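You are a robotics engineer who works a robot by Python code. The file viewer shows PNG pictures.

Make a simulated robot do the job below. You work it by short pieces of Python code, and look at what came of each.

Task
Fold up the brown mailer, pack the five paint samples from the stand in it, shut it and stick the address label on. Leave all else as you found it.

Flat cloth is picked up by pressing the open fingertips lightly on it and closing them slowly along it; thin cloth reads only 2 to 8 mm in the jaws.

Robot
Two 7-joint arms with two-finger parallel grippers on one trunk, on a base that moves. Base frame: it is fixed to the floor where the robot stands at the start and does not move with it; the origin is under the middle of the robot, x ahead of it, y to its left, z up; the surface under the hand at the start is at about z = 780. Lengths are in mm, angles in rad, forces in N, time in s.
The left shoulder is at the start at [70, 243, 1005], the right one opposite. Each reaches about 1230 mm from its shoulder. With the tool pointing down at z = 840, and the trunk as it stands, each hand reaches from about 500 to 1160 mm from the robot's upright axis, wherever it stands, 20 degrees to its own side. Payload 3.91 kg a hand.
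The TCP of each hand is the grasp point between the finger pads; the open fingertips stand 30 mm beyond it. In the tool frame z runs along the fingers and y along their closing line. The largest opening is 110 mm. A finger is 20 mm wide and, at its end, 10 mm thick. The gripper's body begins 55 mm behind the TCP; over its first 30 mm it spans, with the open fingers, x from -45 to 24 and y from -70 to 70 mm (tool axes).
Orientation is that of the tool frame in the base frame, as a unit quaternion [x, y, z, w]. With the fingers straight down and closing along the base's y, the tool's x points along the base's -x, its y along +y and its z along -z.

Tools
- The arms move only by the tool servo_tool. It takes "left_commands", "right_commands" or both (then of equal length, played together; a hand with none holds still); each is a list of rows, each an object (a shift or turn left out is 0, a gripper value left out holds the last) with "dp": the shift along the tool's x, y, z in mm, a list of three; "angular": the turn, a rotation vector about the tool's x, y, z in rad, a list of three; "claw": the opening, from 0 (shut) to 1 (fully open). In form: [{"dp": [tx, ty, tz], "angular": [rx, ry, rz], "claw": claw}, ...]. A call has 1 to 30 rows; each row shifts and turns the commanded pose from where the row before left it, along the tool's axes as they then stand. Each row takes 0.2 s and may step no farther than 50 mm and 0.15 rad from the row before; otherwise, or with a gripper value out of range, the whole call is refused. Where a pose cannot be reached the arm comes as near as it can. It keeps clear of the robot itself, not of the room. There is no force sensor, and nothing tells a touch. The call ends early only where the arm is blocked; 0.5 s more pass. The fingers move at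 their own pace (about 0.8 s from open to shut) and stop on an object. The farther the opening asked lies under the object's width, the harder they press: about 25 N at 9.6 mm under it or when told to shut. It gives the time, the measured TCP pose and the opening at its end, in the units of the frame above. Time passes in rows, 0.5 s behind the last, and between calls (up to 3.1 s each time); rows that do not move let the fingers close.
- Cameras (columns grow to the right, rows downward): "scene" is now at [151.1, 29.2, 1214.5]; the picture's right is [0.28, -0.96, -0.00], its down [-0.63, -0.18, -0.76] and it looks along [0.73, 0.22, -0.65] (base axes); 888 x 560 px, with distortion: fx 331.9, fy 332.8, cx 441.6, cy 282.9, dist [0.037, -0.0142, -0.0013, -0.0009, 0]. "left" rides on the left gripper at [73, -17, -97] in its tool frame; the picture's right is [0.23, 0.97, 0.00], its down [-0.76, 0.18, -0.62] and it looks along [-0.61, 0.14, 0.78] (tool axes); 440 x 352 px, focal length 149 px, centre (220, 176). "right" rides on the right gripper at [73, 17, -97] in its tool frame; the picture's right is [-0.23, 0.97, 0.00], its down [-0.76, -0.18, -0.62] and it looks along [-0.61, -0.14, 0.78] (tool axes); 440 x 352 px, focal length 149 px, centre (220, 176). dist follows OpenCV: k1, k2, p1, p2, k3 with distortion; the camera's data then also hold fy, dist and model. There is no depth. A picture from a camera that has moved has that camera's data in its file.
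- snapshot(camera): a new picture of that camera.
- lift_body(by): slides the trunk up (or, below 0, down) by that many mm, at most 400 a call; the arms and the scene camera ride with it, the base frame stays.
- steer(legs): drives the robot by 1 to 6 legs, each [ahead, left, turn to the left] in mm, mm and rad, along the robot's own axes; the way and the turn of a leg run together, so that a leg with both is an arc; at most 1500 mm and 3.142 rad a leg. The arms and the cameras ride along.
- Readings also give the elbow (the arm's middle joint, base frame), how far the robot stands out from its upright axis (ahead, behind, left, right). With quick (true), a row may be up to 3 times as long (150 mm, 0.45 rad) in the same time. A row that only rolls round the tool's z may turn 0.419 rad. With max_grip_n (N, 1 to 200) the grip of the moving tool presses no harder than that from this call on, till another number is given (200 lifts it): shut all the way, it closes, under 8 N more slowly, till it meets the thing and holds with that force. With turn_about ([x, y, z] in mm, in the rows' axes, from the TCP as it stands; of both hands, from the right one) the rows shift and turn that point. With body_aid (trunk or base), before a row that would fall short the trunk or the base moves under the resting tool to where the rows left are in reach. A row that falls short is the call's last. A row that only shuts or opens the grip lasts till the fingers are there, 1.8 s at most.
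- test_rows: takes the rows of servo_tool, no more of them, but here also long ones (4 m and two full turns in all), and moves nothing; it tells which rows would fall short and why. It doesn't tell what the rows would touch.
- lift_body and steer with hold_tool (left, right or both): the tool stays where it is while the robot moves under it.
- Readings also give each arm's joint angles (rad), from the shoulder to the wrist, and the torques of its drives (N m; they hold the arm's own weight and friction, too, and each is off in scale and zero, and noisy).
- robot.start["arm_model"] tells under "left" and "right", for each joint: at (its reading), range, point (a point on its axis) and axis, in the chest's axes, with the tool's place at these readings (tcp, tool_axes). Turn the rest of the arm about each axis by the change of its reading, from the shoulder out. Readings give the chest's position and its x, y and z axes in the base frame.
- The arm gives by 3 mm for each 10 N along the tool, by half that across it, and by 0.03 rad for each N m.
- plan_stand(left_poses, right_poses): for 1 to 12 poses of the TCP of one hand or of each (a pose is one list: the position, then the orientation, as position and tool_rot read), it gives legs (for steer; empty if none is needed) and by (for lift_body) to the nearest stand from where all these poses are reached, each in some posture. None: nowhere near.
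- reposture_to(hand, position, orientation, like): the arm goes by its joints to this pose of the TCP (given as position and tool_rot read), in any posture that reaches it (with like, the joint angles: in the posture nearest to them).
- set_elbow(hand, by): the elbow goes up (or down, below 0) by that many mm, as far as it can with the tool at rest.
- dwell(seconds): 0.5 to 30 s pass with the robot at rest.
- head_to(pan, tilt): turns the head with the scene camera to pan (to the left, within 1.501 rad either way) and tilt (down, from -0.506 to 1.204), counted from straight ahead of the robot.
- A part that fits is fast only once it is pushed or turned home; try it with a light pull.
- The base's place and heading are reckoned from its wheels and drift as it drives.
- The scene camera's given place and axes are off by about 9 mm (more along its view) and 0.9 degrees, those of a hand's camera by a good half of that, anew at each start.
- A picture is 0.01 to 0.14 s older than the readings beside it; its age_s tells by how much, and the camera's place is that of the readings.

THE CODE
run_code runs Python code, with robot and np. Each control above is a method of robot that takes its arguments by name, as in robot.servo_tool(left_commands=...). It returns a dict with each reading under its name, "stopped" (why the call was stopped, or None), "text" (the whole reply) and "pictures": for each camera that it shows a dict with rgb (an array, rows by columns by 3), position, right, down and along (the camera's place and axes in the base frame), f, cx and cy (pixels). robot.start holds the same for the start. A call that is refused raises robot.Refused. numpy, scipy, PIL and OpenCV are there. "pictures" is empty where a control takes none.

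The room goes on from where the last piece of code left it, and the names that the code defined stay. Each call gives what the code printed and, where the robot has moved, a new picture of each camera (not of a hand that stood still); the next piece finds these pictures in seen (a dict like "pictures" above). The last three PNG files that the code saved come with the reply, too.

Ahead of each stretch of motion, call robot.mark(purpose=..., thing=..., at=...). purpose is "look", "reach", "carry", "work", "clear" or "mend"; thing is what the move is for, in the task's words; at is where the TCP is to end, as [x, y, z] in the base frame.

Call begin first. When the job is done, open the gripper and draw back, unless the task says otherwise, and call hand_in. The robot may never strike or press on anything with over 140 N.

Request:
begin()

```text
The code runs in /workdir/runs/start0.
t: 0.0
left_position: [588.8, 454.7, 993.3]
left_tool_rot: [0.0, 1.0, 0.001, -0.001]
left_width: 110.0
left_joint angles: [1.232, 1.285, -0.785, 2.105, 1.724, -2.009, 0.817]
left_joint torques: [28.07, 11.96, 16.8, -0.85, -0.35, -0.21, 0.0]
left_elbow: [246.5, 755.5, 970.5]
right_position: [723.1, -155.5, 1077.2]
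right_tool_rot: [-0.001, 1.0, -0.001, -0.001]
right_width: 109.9
right_joint angles: [1.646, 0.684, -1.143, 1.81, -1.395, 2.012, -1.965]
right_joint torques: [68.87, 2.48, 15.87, -1.05, 0.03, -0.56, 0.42]
right_elbow: [507.9, -556.2, 1055.9]
trunk travel left (down, up): [-450.0, 490.0]
robot x, y, heading: [1.5, 2.3, -0.001]
stands out: [784.0, 270.0, 849.0, 650.0]
chest position: [8.2, 2.3, 1005.0]
chest axes: [[1.0, 0.0, -0.0085], [0.0, 1.0, -0.002], [0.0085, 0.002, 1.0]]
head pan, tilt: [0.288, 0.702]
at 0 s; pictures: scene, right, left
```

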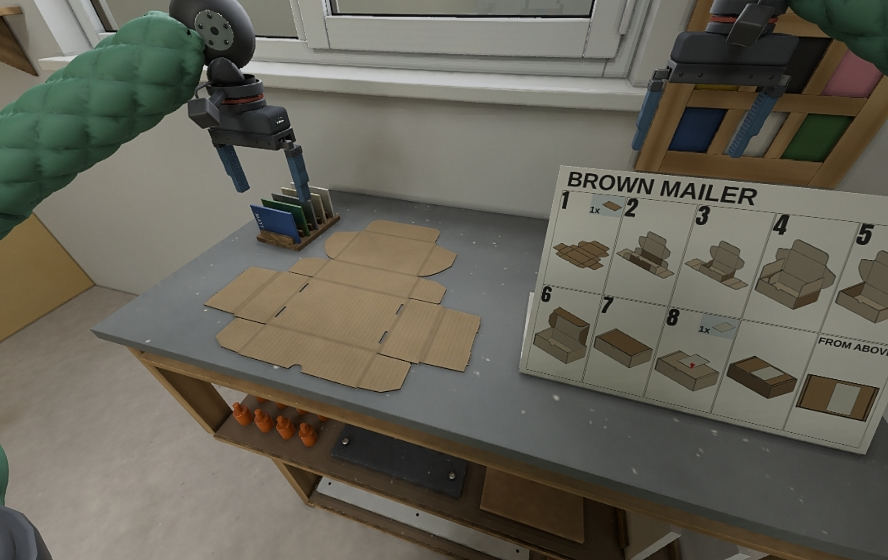

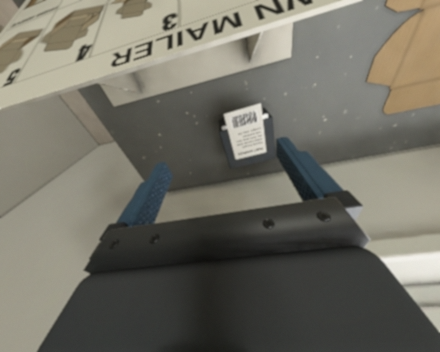

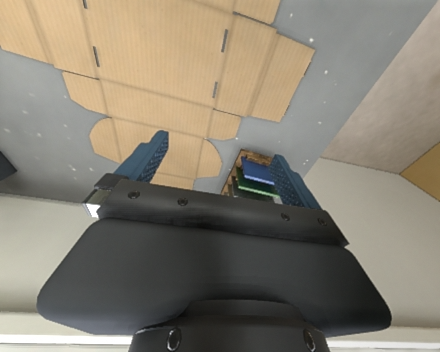

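```python
from PIL import Image
import cv2, json
print(robot.start.keys())
P=robot.start['pictures']
for k,v in P.items():
    print(k,{kk:(vv if kk!='rgb' else vv.shape) for kk,vv in v.items()})
def crop(img,box,s,name):
    x0,y0,x1,y1=box
    im=Image.fromarray(img[y0:y1,x0:x1]).resize((int((x1-x0)*s),int((y1-y0)*s)),Image.BICUBIC)
    im.save(name)
crop(P['scene']['rgb'],(510,150,888,470),4,'sheet.png')
crop(P['scene']['rgb'],(190,170,500,410),4.5,'blank.png')
print(robot.start['arm_model'])
print(robot.start.get('text'))
```

```text
dict_keys(['stopped', 'text', 't', 'left_position', 'left_tool_rot', 'left_width', 'left_joint angles', 'left_joint torques', 'left_elbow', 'right_position', 'right_tool_rot', 'right_width', 'right_joint angles', 'right_joint torques', 'right_elbow', 'trunk travel left (down, up)', 'robot x, y, heading', 'stands out', 'chest position', 'chest axes', 'head pan, tilt', 'pictures', 'arm_model'])
scene {'position': array([ 151.1,   29.2, 1214.5]), 'right': array([ 2.836e-01, -9.590e-01, -5.000e-04]), 'down': array([-0.6254, -0.1845, -0.7582]), 'along': array([ 0.727 ,  0.2153, -0.652 ]), 'f': 331.9, 'cx': 441.6, 'cy': 282.9, 'fy': 332.8, 'dist': array([ 0.037 , -0.0142, -0.0013, -0.0009,  0.    ]), 'model': 'radial', 'age_s': 0.023, 'rgb': (560, 888, 3)}
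right {'position': array([ 650.3, -137.8, 1175.6]), 'right': array([ 0.2279,  0.9737, -0.0017]), 'down': array([ 0.763 , -0.1776,  0.6215]), 'along': array([ 0.6049, -0.1429, -0.7834]), 'f': 148.7, 'cx': 220.0, 'cy': 176.0, 'age_s': 0.029, 'rgb': (352, 440, 3)}
left {'position': array([ 517.9,  436.8, 1091.4]), 'right': array([-2.273e-01,  9.738e-01,  5.000e-04]), 'down': array([0.7627, 0.1777, 0.6218]), 'along': array([ 0.6055,  0.1416, -0.7831]), 'f': 148.7, 'cx': 220.0, 'cy': 176.0, 'age_s': 0.025, 'rgb': (352, 440, 3)}
{'left': {'at': [1.2329, 1.28421, -0.78557, 2.10452, 1.72421, -2.0094, 0.81612], 'range': [[-1.15192, 2.96706], [-0.40143, 2.56563], [-2.56563, 2.56563], [0.03491, 2.51327], [-2.86234, 2.86234], [-2.00713, 2.00713], [-3.00197, 3.00197]], 'point': [[61.4, 153.9, 1.6], [61.4, 240.5, 1.7], [104.8, 396.2, -12.8], [238.4, 751.9, -30.0], [361.4, 673.2, 44.7], [569.6, 448.9, 191.4], [570.5, 449.1, 136.4]], 'axis': [[0.0, -1.0, -0.002], [0.3234, -0.0019, 0.9463], [-0.2674, -0.9594, 0.0895], [0.413, -0.1981, -0.8889], [-0.6135, 0.6609, -0.4323], [-0.7283, -0.6851, -0.0139], [-0.0159, -0.0033, 0.9999]], 'slides': [False, False, False, False, False, False, False], 'tcp': [572.6, 449.5, 1.4], 'tool_axes': [[-0.9999, -0.0002, -0.0159], [-0.0002, 1.0, 0.0033], [0.0159, 0.0033, -0.9999]]}, 'right': {'at': [1.64619, 0.68469, -1.14354, 1.80991, -1.39469, 2.01167, -1.96472], 'range': [[-1.15192, 2.96706], [-0.40143, 2.56563], [-2.56563, 2.56563], [0.03491, 2.51327], [-2.86234, 2.86234], [-2.00713, 2.00713], [-3.00197, 3.00197]], 'point': [[61.4, -157.9, 1.0], [61.4, -244.5, 0.8], [186.7, -347.1, 11.1], [498.9, -560.4, 52.4], [585.9, -443.9, 128.1], [701.5, -160.8, 275.6], [702.4, -160.7, 220.6]], 'axis': [[0.0, -1.0, -0.002], [0.0838, 0.002, -0.9965], [0.7719, -0.6326,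 0.0637], [-0.3374, -0.3228, 0.8843], [0.3407, 0.8338, 0.4343], [-0.9231, 0.3844, -0.0139], [0.0161, 0.0025, -0.9999]], 'slides': [False, False, False, False, False, False, False], 'tcp': [704.6, -160.3, 85.6], 'tool_axes': [[-0.9999, 0.0007, -0.016], [0.0006, 1.0, 0.0025], [0.0161, 0.0025, -0.9999]]}}
t: 0.0
left_position: [588.8, 454.7, 993.3]
left_tool_rot: [0.0, 1.0, 0.001, -0.001]
left_width: 110.0
left_joint angles: [1.232, 1.285, -0.785, 2.105, 1.724, -2.009, 0.817]
left_joint torques: [28.07, 11.96, 16.8, -0.85, -0.35, -0.21, 0.0]
left_elbow: [246.5, 755.5, 970.5]
right_position: [723.1, -155.5, 1077.2]
right_tool_rot: [-0.001, 1.0, -0.001, -0.001]
right_width: 109.9
right_joint angles: [1.646, 0.684, -1.143, 1.81, -1.395, 2.012, -1.965]
right_joint torques: [68.87, 2.48, 15.87, -1.05, 0.03, -0.56, 0.42]
right_elbow: [507.9, -556.2, 1055.9]
trunk travel left (down, up): [-450.0, 490.0]
robot x, y, heading: [1.5, 2.3, -0.001]
stands out: [784.0, 270.0, 849.0, 650.0]
chest position: [8.2, 2.3, 1005.0]
chest axes: [[1.0, 0.0, -0.0085], [0.0, 1.0, -0.002], [0.0085, 0.002, 1.0]]
head pan, tilt: [0.288, 0.702]
at 0 s; pictures: sheet.png, blank.png
```

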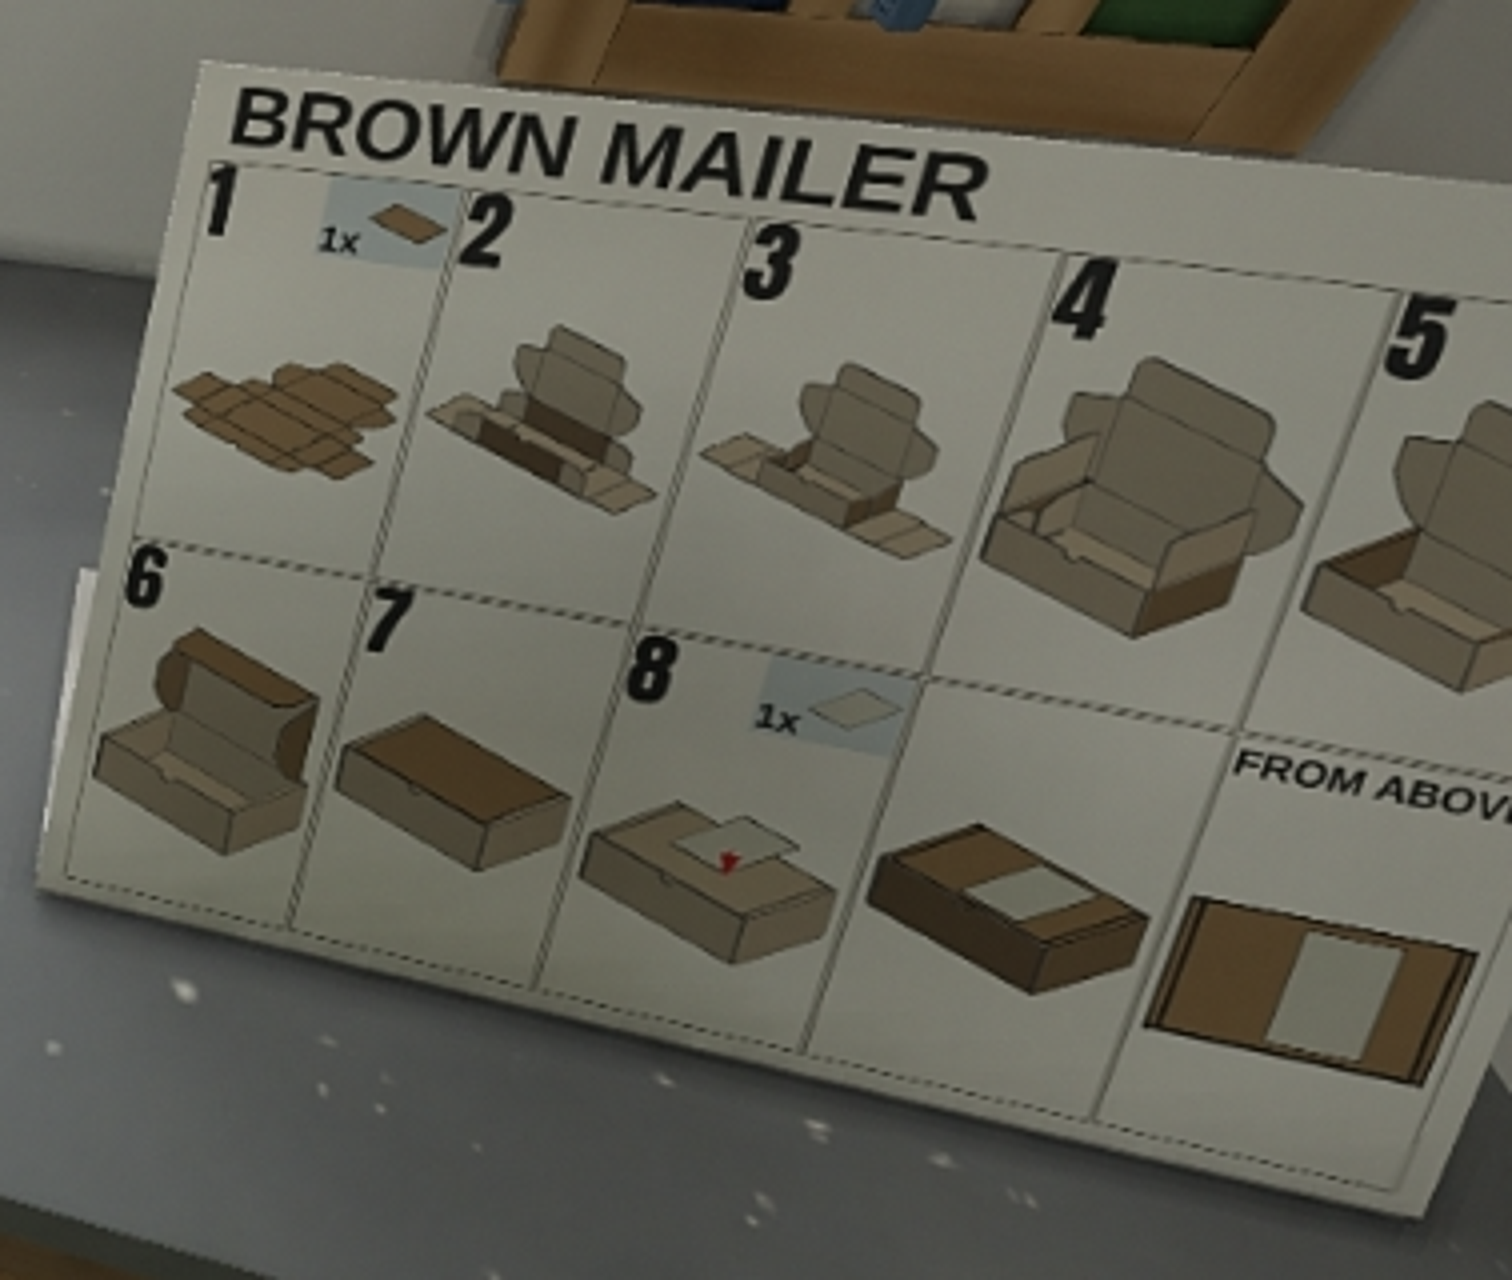

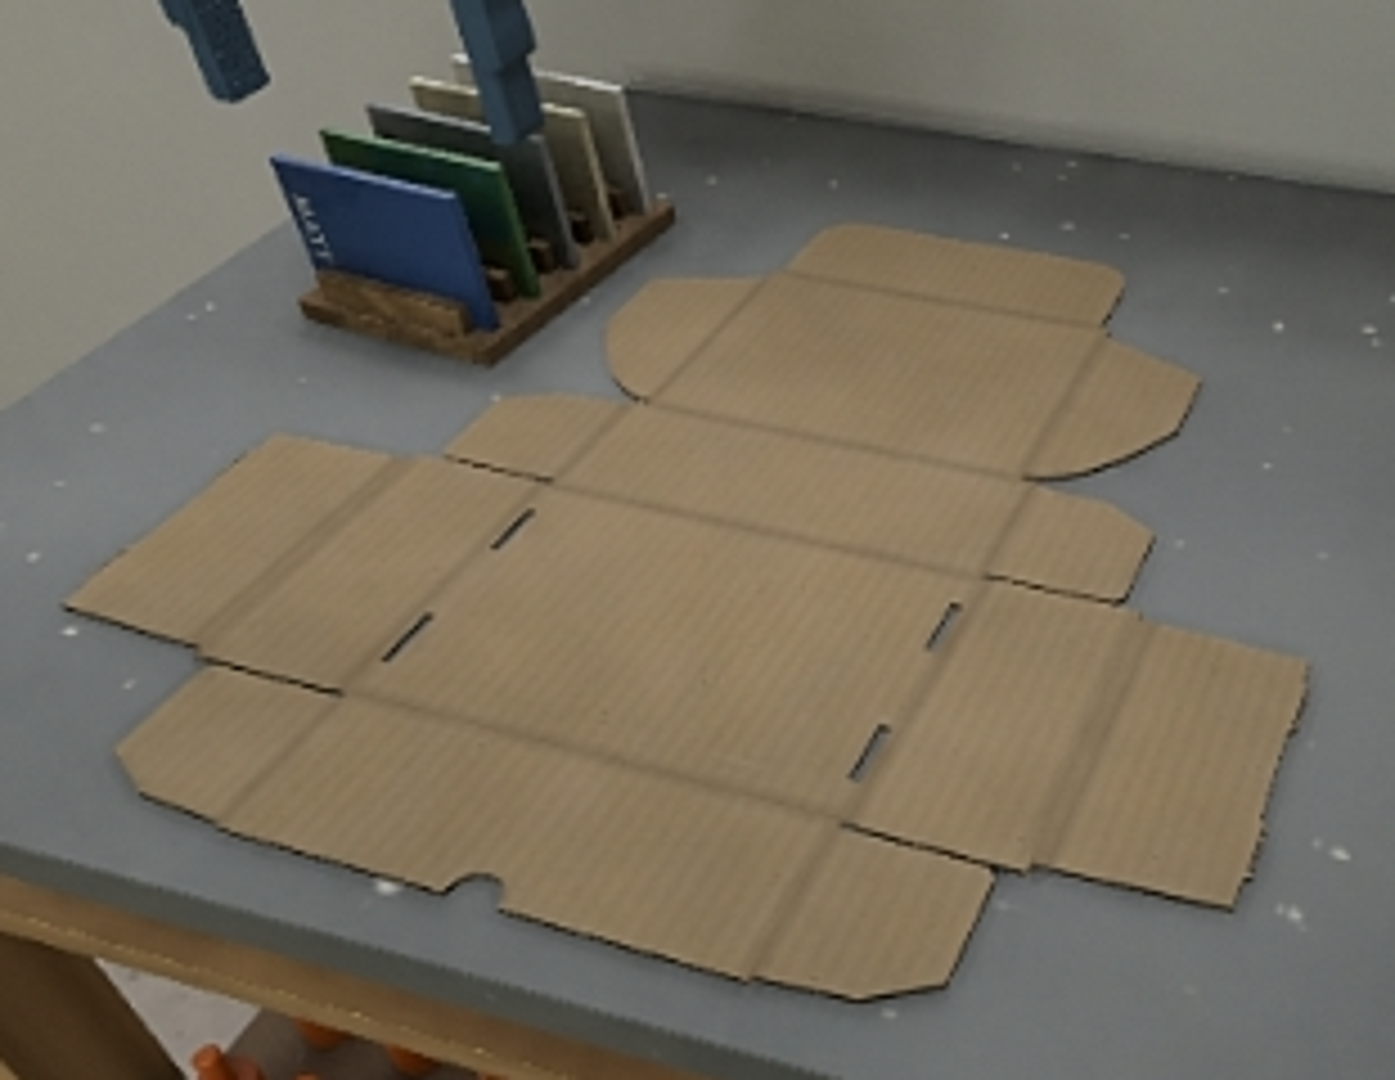

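```python
from scipy.spatial.transform import Rotation as Rot
np.set_printoptions(precision=2,suppress=True,linewidth=150)
def camR(c): return np.array([c['right'],c['down'],c['along']],float)
def camK(c): return np.array([[c['f'],0,c['cx']],[0,c.get('fy',c['f']),c['cy']],[0,0,1.]])
def camD(c): return np.array(c.get('dist',np.zeros(5)),float)
def proj(c,X):
    X=np.asarray(X,float); sh=X.shape[:-1]
    Xc=(X.reshape(-1,3)-c['position'])@camR(c).T
    x=Xc[:,0]/Xc[:,2]; y=Xc[:,1]/Xc[:,2]
    k1,k2,p1,p2,k3=camD(c); r2=x*x+y*y
    ra=1+k1*r2+k2*r2**2+k3*r2**3
    xd=x*ra+2*p1*x*y+p2*(r2+2*x*x); yd=y*ra+p1*(r2+2*y*y)+2*p2*x*y
    K=camK(c)
    u=np.stack([K[0,0]*xd+K[0,2],K[1,1]*yd+K[1,2]],-1)
    u[(Xc[:,2]<=0)|((r2>4)&(k1!=0))]=-1e4
    return u.reshape(sh+(2,))
def ray(c,uv):
    p=cv2.undistortPoints(np.array(uv,float).reshape(-1,1,2),camK(c),camD(c)).reshape(-1,2)
    d=np.c_[p,np.ones(len(p))]@camR(c)
    return d/np.linalg.norm(d,axis=1,keepdims=True)
def bp(c,uv,z):
    d=ray(c,uv); t=(z-c['position'][2])/d[:,2]
    r=c['position']+d*t[:,None]
    return r if np.ndim(uv)>1 else r[0]
def tri(obs):
    A=np.zeros((3,3));b=np.zeros(3)
    for c,uv in obs:
        d=ray(c,uv)[0];M=np.eye(3)-np.outer(d,d);A+=M;b+=M@c['position']
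    X=np.linalg.solve(A,b)
    return X,[np.linalg.norm(proj(c,X)-uv) for c,uv in obs]
def ortho(c,xr,yr,z,s,name,grid=50):
    xs=np.arange(xr[1],xr[0],-1/s); ys=np.arange(yr[1],yr[0],-1/s)
    X,Y=np.meshgrid(xs,ys,indexing='ij')
    uv=proj(c,np.stack([X,Y,np.full_like(X,z)],-1)).astype(np.float32)
    im=cv2.remap(c['rgb'],uv[...,0],uv[...,1],cv2.INTER_CUBIC)
    if grid:
        for x in range(int(np.ceil(xr[0]/grid)*grid),int(xr[1]),grid):
            r=int((xr[1]-x)*s); cv2.line(im,(0,r),(12,r),(255,255,0),1); cv2.putText(im,str(x),(14,r+4),0,0.45,(255,255,0),1)
            for y in range(int(np.ceil(yr[0]/grid)*grid),int(yr[1]),grid):
                q=int((yr[1]-y)*s); cv2.drawMarker(im,(q,r),(255,0,0),cv2.MARKER_CROSS,6,1)
        for y in range(int(np.ceil(yr[0]/grid)*grid),int(yr[1]),grid):
            q=int((yr[1]-y)*s); cv2.line(im,(q,0),(q,12),(255,255,0),1); cv2.putText(im,str(y),(q-12,26),0,0.45,(255,255,0),1)
    if name: Image.fromarray(im).save(name)
    return im
S0=P['scene'];L0=P['left'];R0=P['right']
ortho(S0,(350,1000),(-100,750),780,1.8,'o1.png')
ortho(L0,(350,1000),(-100,750),780,1.8,'o2.png')
crop(R0['rgb'],(60,0,440,220),4,'r.png')
```

```text
at 0 s; pictures: o1.png, o2.png, r.png
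```

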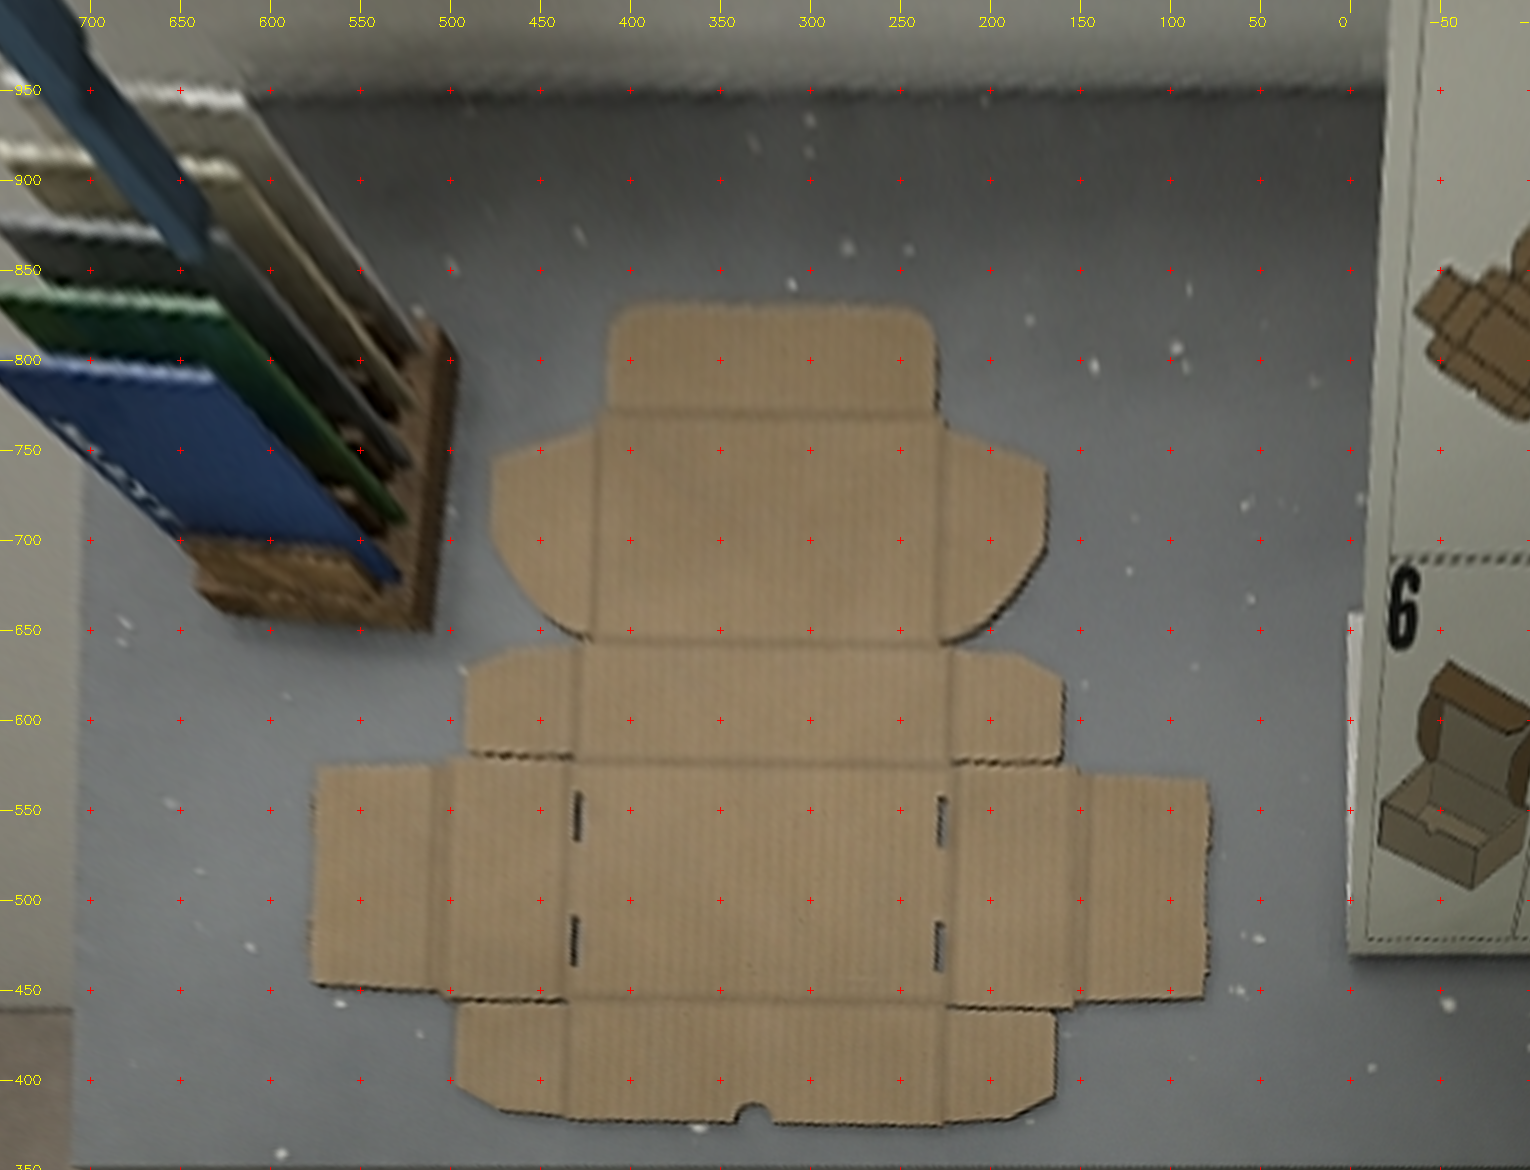

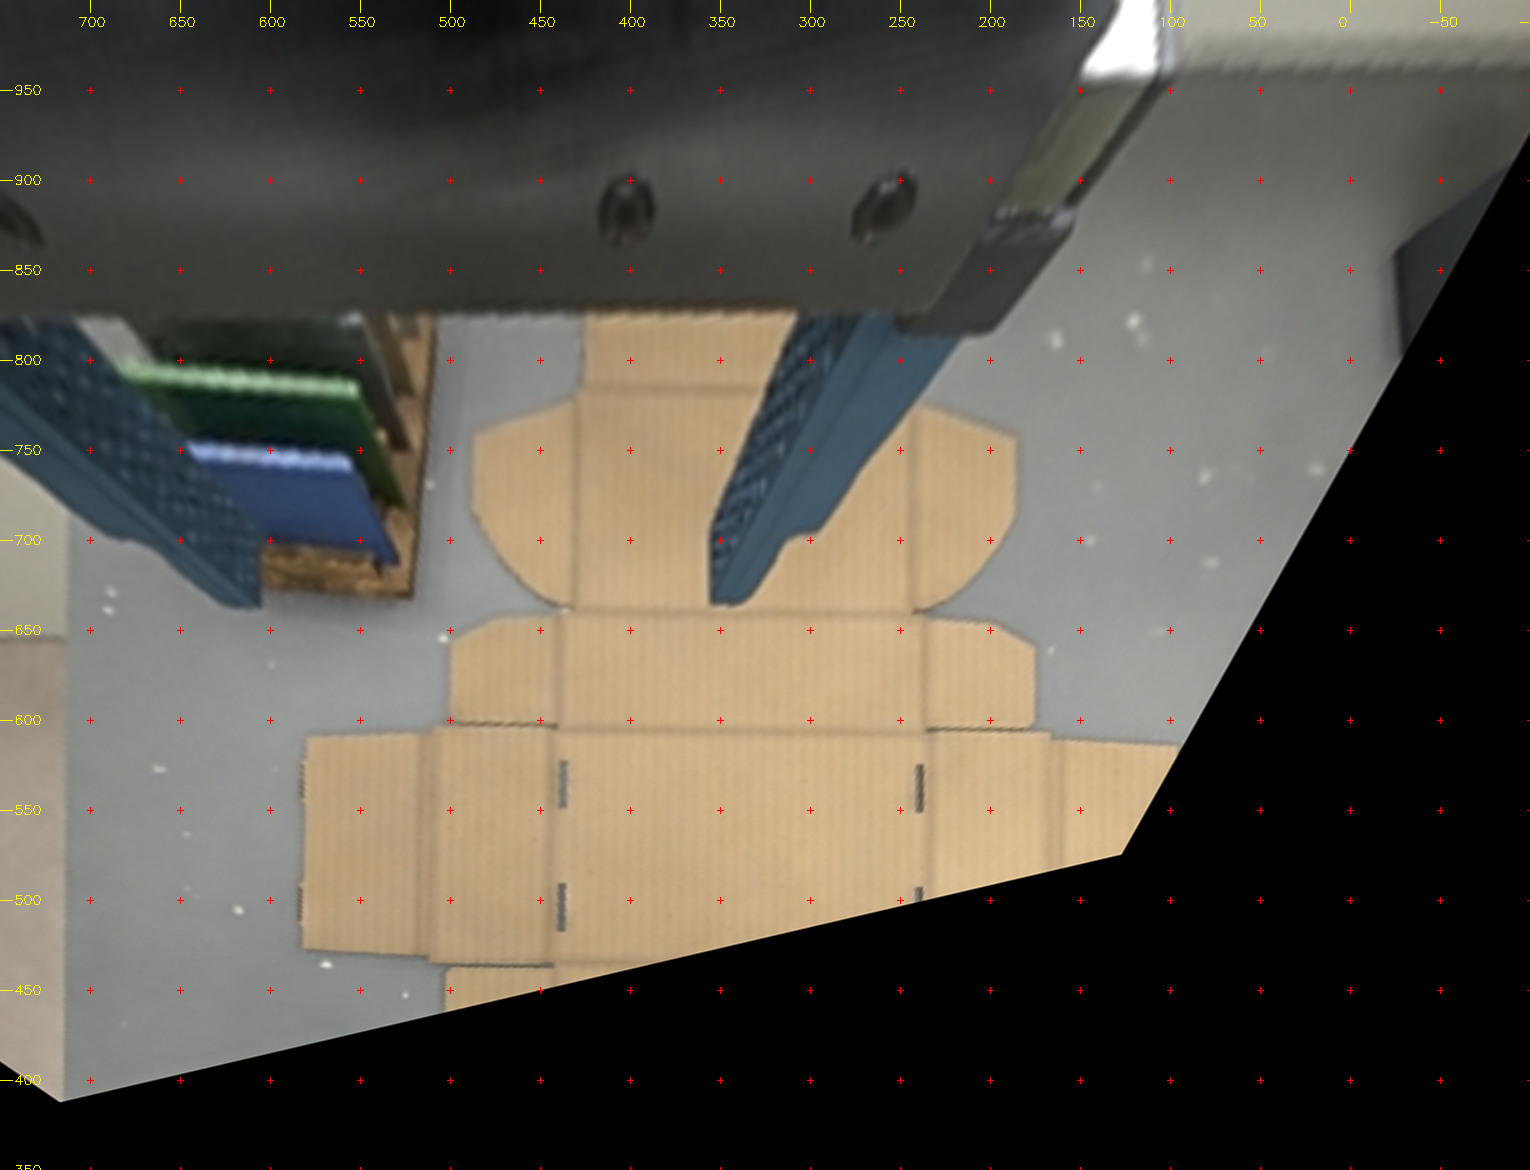

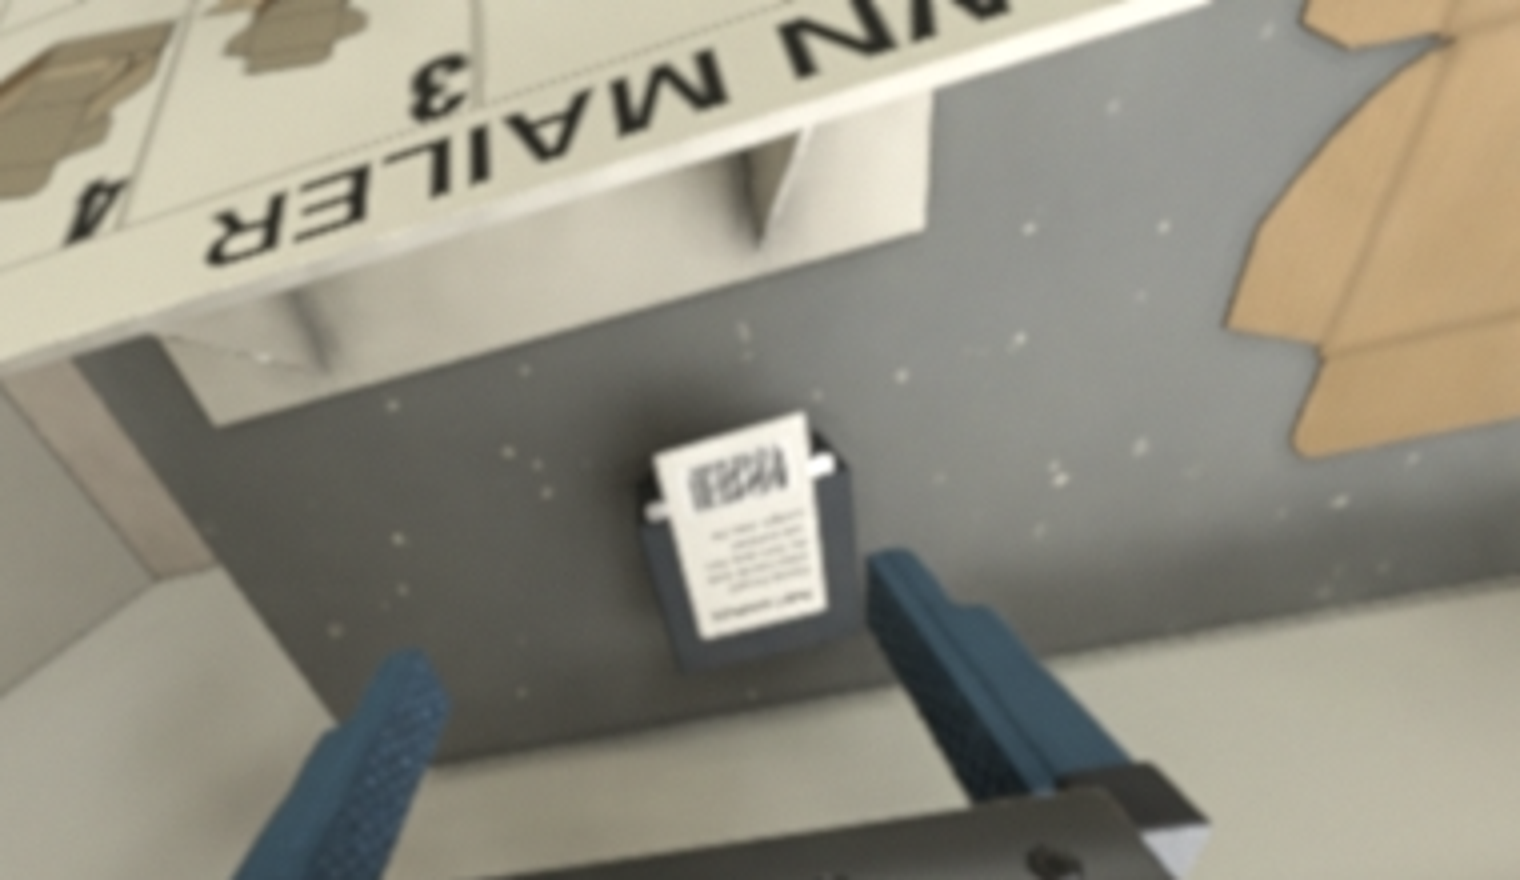

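```python
c=S0
print('floor junction',bp(c,[(0,345),(95,287),(140,295)],0))
print('table corners',bp(c,[(91,331),(330,190),(545,218),(700,530)],780))
print('sheet bottom',bp(c,[(520,372),(866,454)],783))
# rectify the sheet through its frame corners (undistorted)
und=cv2.undistort(c['rgb'],camK(c),camD(c))
def U(p): return cv2.undistortPoints(np.array(p,float).reshape(-1,1,2),camK(c),camD(c),P=camK(c)).reshape(-1,2)
src=U([(510+210/4-.5,150+161/4-.5),(510+1402/4-.5,150+292/4-.5),(510+1095/4-.5,150+1118/4-.5),(510+66/4-.5,150+876/4-.5)])
dst=np.array([(50,150),(1250,150),(1250,950),(50,950)],float)
Hm=cv2.getPerspectiveTransform(src.astype(np.float32),dst.astype(np.float32))
Image.fromarray(cv2.warpPerspective(und,Hm,(1650,1000),flags=cv2.INTER_CUBIC)).save('sheet.png')
crop(S0['rgb'],(170,20,340,220),7,'g.png')
crop(L0['rgb'],(90,110,340,240),6,'l.png')
```

```text
floor junction [[ 524.65 2218.78    0.  ]
 [ 940.36 2212.06    0.  ]
 [ 959.45 1925.55    0.  ]]
table corners [[ 349.01  702.34  780.  ]
 [ 942.94  605.43  780.  ]
 [ 956.48  -10.73  780.  ]
 [ 326.92 -205.83  780.  ]]
sheet bottom [[ 467.61   -1.02  783.  ]
 [ 469.72 -422.52  783.  ]]
at 0 s; pictures: sheet.png, g.png, l.png
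```

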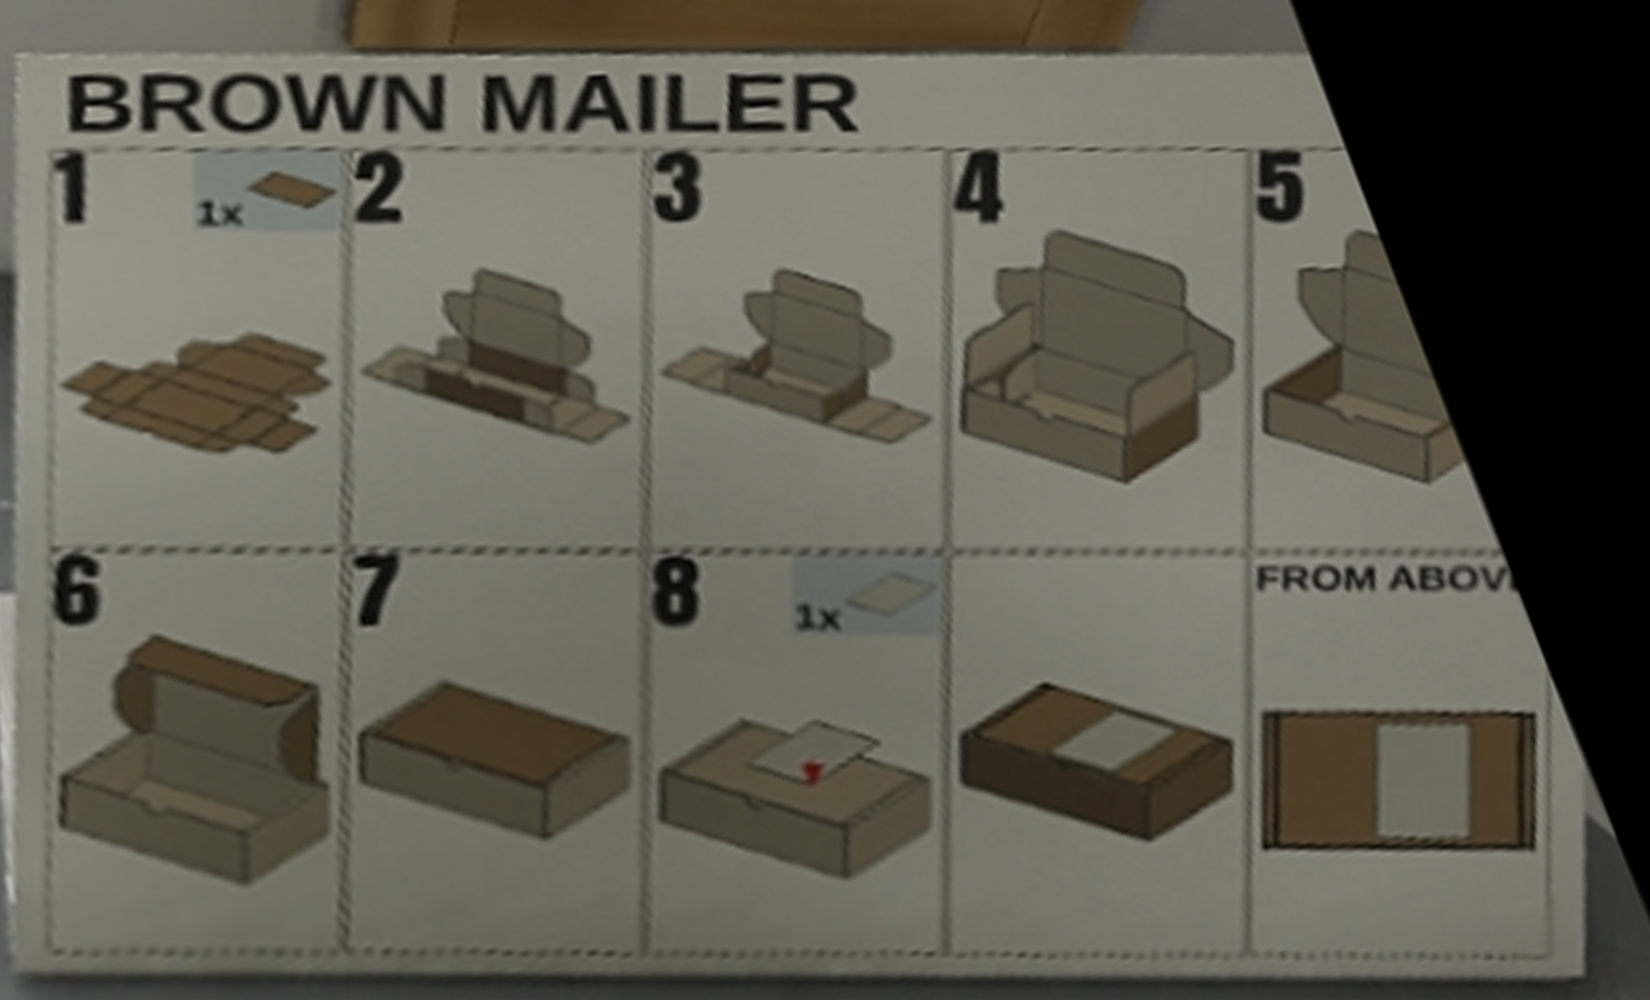

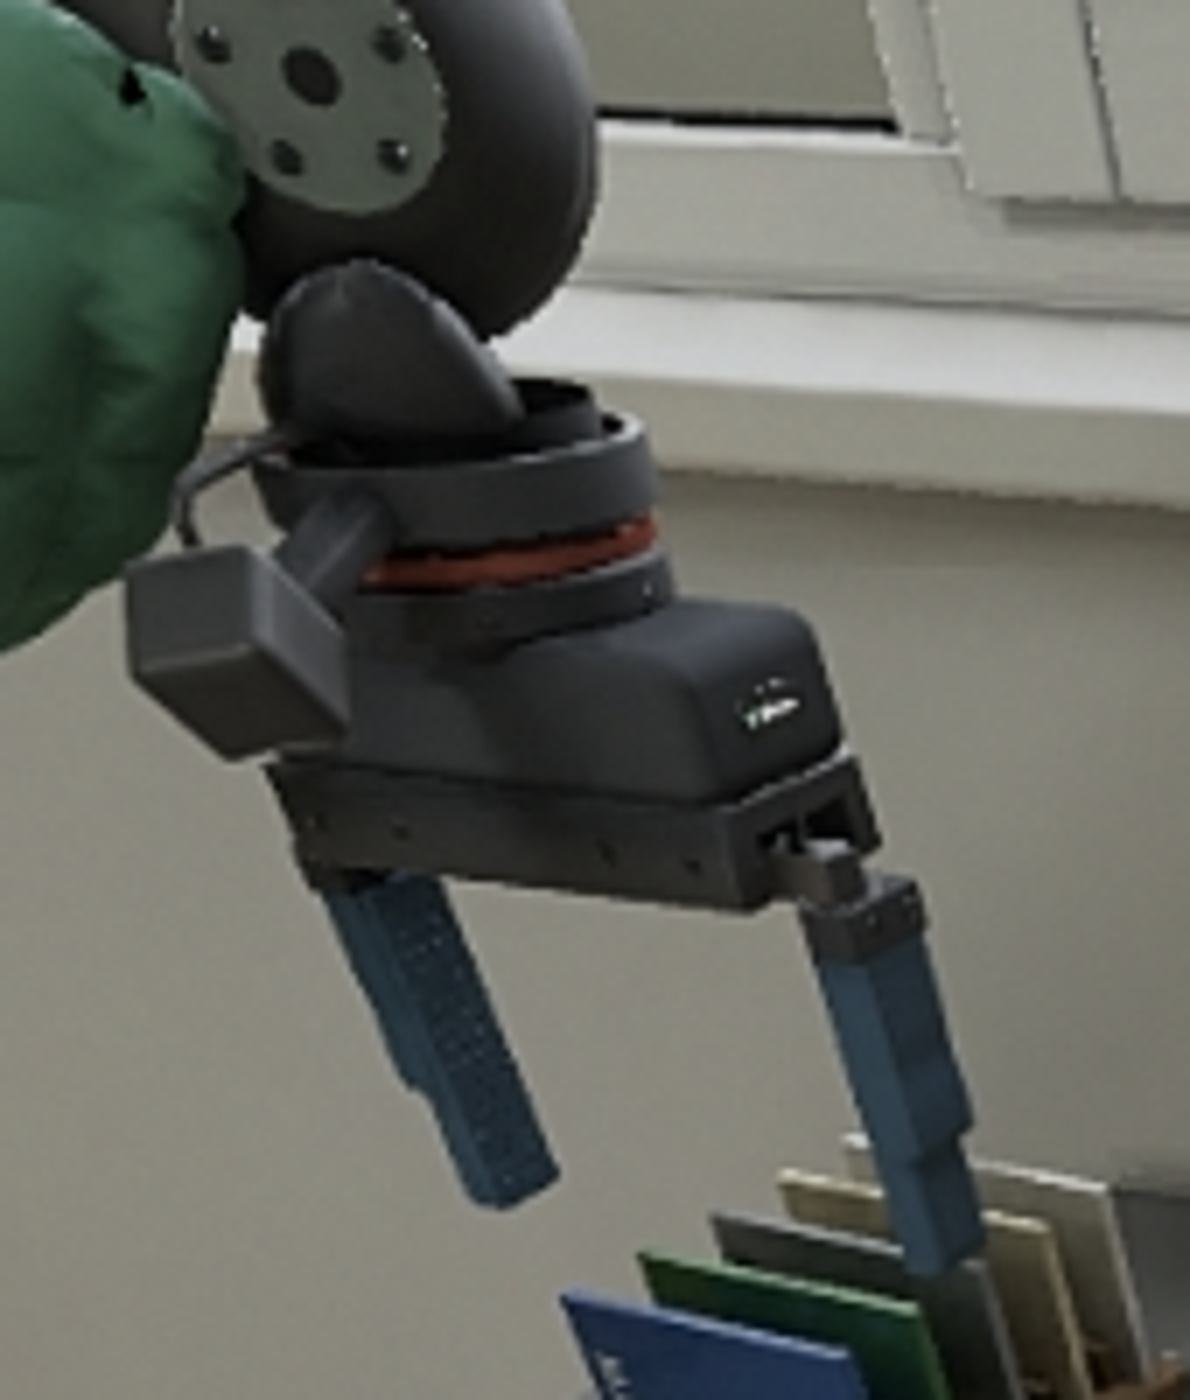

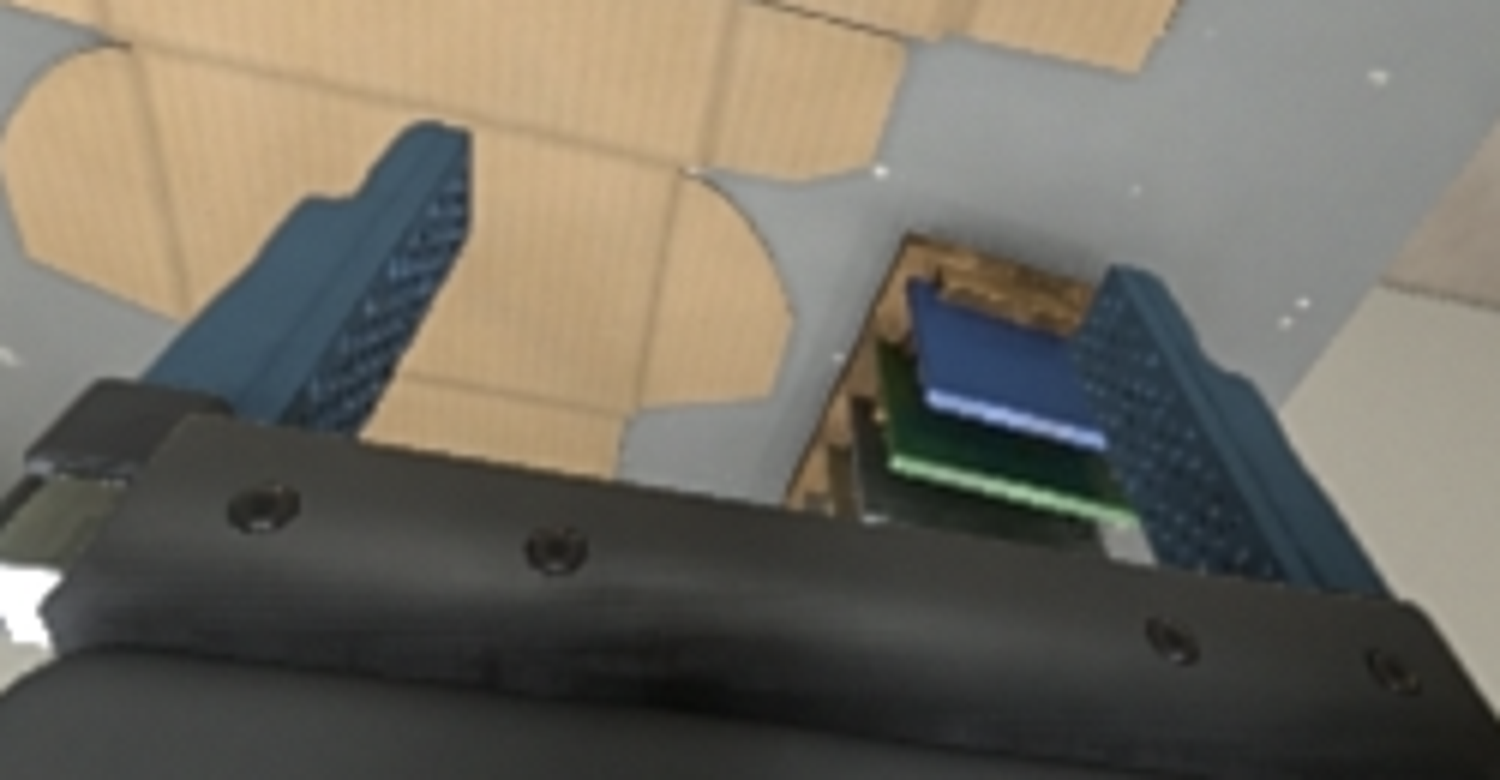

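```python
from scipy.optimize import least_squares
AM=robot.start['arm_model']
def rv(a,t):
    a=np.asarray(a,float);a=a/np.linalg.norm(a);K=np.array([[0,-a[2],a[1]],[a[2],0,-a[0]],[-a[1],a[0],0]])
    return np.eye(3)+np.sin(t)*K+(1-np.cos(t))*K@K
def fk(h,q):
    m=AM[h];R=np.eye(3);p=np.zeros(3);pts=[];axs=[]
    for i in range(7):
        a=np.array(m['axis'][i]);o=np.array(m['point'][i])
        pts.append(R@o+p);axs.append(R@a)
        Ri=rv(a,q[i]-m['at'][i]);p=R@(o-Ri@o)+p;R=R@Ri
    return R@np.array(m['tcp'])+p,R@np.array(m['tool_axes']).T,np.array(pts),np.array(axs)
def jac(h,q):
    p,R,pts,axs=fk(h,q)
    return np.vstack([np.cross(axs,p-pts).T,axs.T]),p,R,pts
def ik(h,p,R,q0,chest,CR=np.eye(3),it=60,ns=0.0):
    pc=CR.T@(np.array(p)-chest);Rc=CR.T@R
    rg=np.array(AM[h]['range']);q=np.array(q0,float);mid=rg.mean(1);half=(rg[:,1]-rg[:,0])/2
    for k in range(it):
        J,pp,RR,pts=jac(h,q)
        e=np.r_[(pc-pp)/300,Rot.from_matrix(Rc@RR.T).as_rotvec()];J=J.copy();J[:3]/=300
        if np.linalg.norm(e)<1e-4 and (ns==0 or k>it//2):break
        x=(q-mid)/half;W=np.diag(1/(1+30*x**8))
        Jp=W@J.T@np.linalg.inv(J@W@J.T+1e-4*np.eye(6))
        dq=Jp@e
        if ns and k<it//2: dq+=(np.eye(7)-np.linalg.pinv(J)@J)@(-ns*x**5)
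        n=np.abs(dq).max()
        if n>0.25:dq*=0.25/n
        q=np.clip(q+dq,rg[:,0],rg[:,1])
    pp,RR,pts,_=fk(h,q)
    err=np.linalg.norm(pc-pp)+300*np.linalg.norm(Rot.from_matrix(Rc@RR.T).as_rotvec())
    return q,err,np.min(np.minimum(q-rg[:,0],rg[:,1]-q)),pts@CR.T+chest
D=np.pi/180
RD=np.array([[-1,0,0],[0,1,0],[0,0,-1.]])
def TR(yaw=0,lx=0,ly=0):
    "tool down, yawed; then wrist leaned toward +x by lx and toward +y by ly (deg)"
    return rv([1,0,0],-ly*D)@rv([0,1,0],lx*D)@rv([0,0,1],yaw*D)@RD
q0={h:np.array(AM[h]['at']) for h in AM}
tests={'left':[((560,400,810),TR(0)),((560,400,810),TR(0,0,25)),((400,380,810),TR(0)),((450,380,830),TR(0,-45)),((530,590,810),TR(-90)),((530,590,810),TR(0)),((530,470,830),TR(0,0,45)),((850,340,810),TR(0)),((640,450,830),TR(0,45,30)),((690,570,850),TR(0,-70)),((690,570,850),TR(-90)),((530,340,820),TR(0,20))],
 'right':[((560,280,810),TR(0)),((560,280,810),TR(0,0,-25)),((400,300,810),TR(0)),((450,300,830),TR(0,-45)),((530,90,810),TR(0)),((530,90,810),TR(-90)),((530,200,830),TR(0,0,-45)),((850,340,810),TR(0)),((640,230,830),TR(0,45,-30))]}
for bx in (0,-120,-240):
  for dz in (150,300,450):
    ch=np.array([8+bx,340,1005+dz]);s=''
    for h in tests:
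        s+=' | '
        for p,R in tests[h]:
            q,e,m,pts=ik(h,p,R,q0[h],ch,ns=0.3,it=120)
            s+=('%.2f '%m if e<1 else 'X%3d '%e)
    print(bx,dz,s)
# samples
for nm,a,b in [('blueTR',(190+457/4.5-.5,170+193/4.5-.5),(90+928/6-.5,110+400/6-.5)),('greenTR',(190+500/4.5-.5,170+166/4.5-.5),(90+890/6-.5,110+463/6-.5)),('standFR',(190+489/4.5-.5,170+352/4.5-.5),(90+907/6-.5,110+236/6-.5))]:
    print(nm,tri([(S0,np.array(a)),(L0,np.array(b))]))
```

```text
0 150  | 0.33 0.29 0.05 X 37 0.20 0.20 0.23 0.56 0.39 0.23 0.53 0.45  | 0.33 0.29 0.05 X 36 0.20 0.20 0.23 0.64 0.39 
0 300  | 0.47 0.45 0.21 0.15 0.35 0.35 0.39 0.61 0.43 0.43 0.61 0.57  | 0.47 0.45 0.21 0.00 0.34 0.34 0.39 0.73 0.43 
0 450  | 0.58 0.67 0.45 0.42 0.57 0.57 0.63 0.62 0.45 0.62 0.65 0.60  | 0.65 0.67 0.44 X 46 0.57 0.57 0.44 0.64 0.28 
-120 150  | 0.57 0.56 0.26 0.14 0.46 0.46 0.48 0.53 0.27 0.48 0.54 0.50  | 0.59 0.56 0.27 0.14 0.46 0.46 0.48 0.62 0.28 
-120 300  | 0.60 0.70 0.41 0.31 0.59 0.59 0.63 0.54 0.31 0.66 0.61 0.55  | 0.72 0.70 0.41 0.00 0.59 0.59 0.52 0.55 0.30 
-120 450  | 0.62 0.79 0.56 0.56 0.66 0.65 0.87 0.29 0.32 0.61 0.64 0.58  | 0.79 0.79 0.60 X 23 0.78 0.74 0.30 0.29 0.10 
-240 150  | 0.57 0.73 0.51 0.36 0.56 0.56 0.77 X 27 0.11 0.74 0.53 0.45  | 0.64 0.80 0.51 0.23 0.63 0.61 0.56 X 20 0.12 
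-240 300  | 0.61 0.76 0.59 0.52 0.63 0.63 0.81 X 60 0.12 0.69 0.59 0.50  | 0.75 0.70 0.65 0.02 0.76 0.72 0.38 X 54 0.04 
-240 450  | 0.62 0.78 0.61 0.69 0.65 0.64 0.81 X119 X 38 0.58 0.62 0.55  | 0.79 0.54 0.76 X  1 0.72 0.86 0.16 X112 X 98 
blueTR (array([687.68, 528.71, 854.68]), [np.float64(1.197387692221602), np.float64(1.24130407503999)])
greenTR (array([716.9 , 524.41, 855.52]), [np.float64(1.2929746343307145), np.float64(1.318618447635006)])
standFR (array([669.36, 524.63, 774.42]), [np.float64(1.1528402903585453), np.float64(1.0695813499255504)])
at 0 s; pictures: none, as the robot has not moved
```

```python
def brief(r):
    for k in ['stopped','t','left_position','left_tool_rot','left_width','right_position','right_tool_rot','right_width','left_joint angles','right_joint angles','left_elbow','right_elbow','robot x, y, heading','chest position']:
        if k in r: print(k,r[k])
robot.mark(purpose='reach',thing='brown mailer',at=[489,793,1293])
r=robot.lift_body(by=300)
r=robot.steer(legs=[[-100,338,0]])
r=robot.head_to(pan=0.0,tilt=0.98)
brief(r); ST=r
print(r['chest axes'])
```

```text
stopped None
t 8.2
left_position [493.1, 789.9, 1293.6]
left_tool_rot [0.001, 1.0, 0.0, -0.001]
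left_width 110.0
right_position [624.1, 179.7, 1377.7]
right_tool_rot [0.001, 1.0, -0.002, -0.001]
right_width 109.9
left_joint angles [1.229, 1.288, -0.782, 2.11, 1.728, -2.007, 0.819]
right_joint angles [1.644, 0.688, -1.141, 1.817, -1.393, 2.014, -1.962]
left_elbow [149.9, 1089.5, 1271.2]
right_elbow [406.0, -222.9, 1352.6]
robot x, y, heading [-99.0, 339.5, -0.003]
chest position [-87.3, 341.8, 1305.4]
[[1.0, -0.0019, -0.0085], [0.0019, 1.0, -0.0022], [0.0085, 0.0022, 1.0]]
at 8 s; pictures: scene, right, left
```

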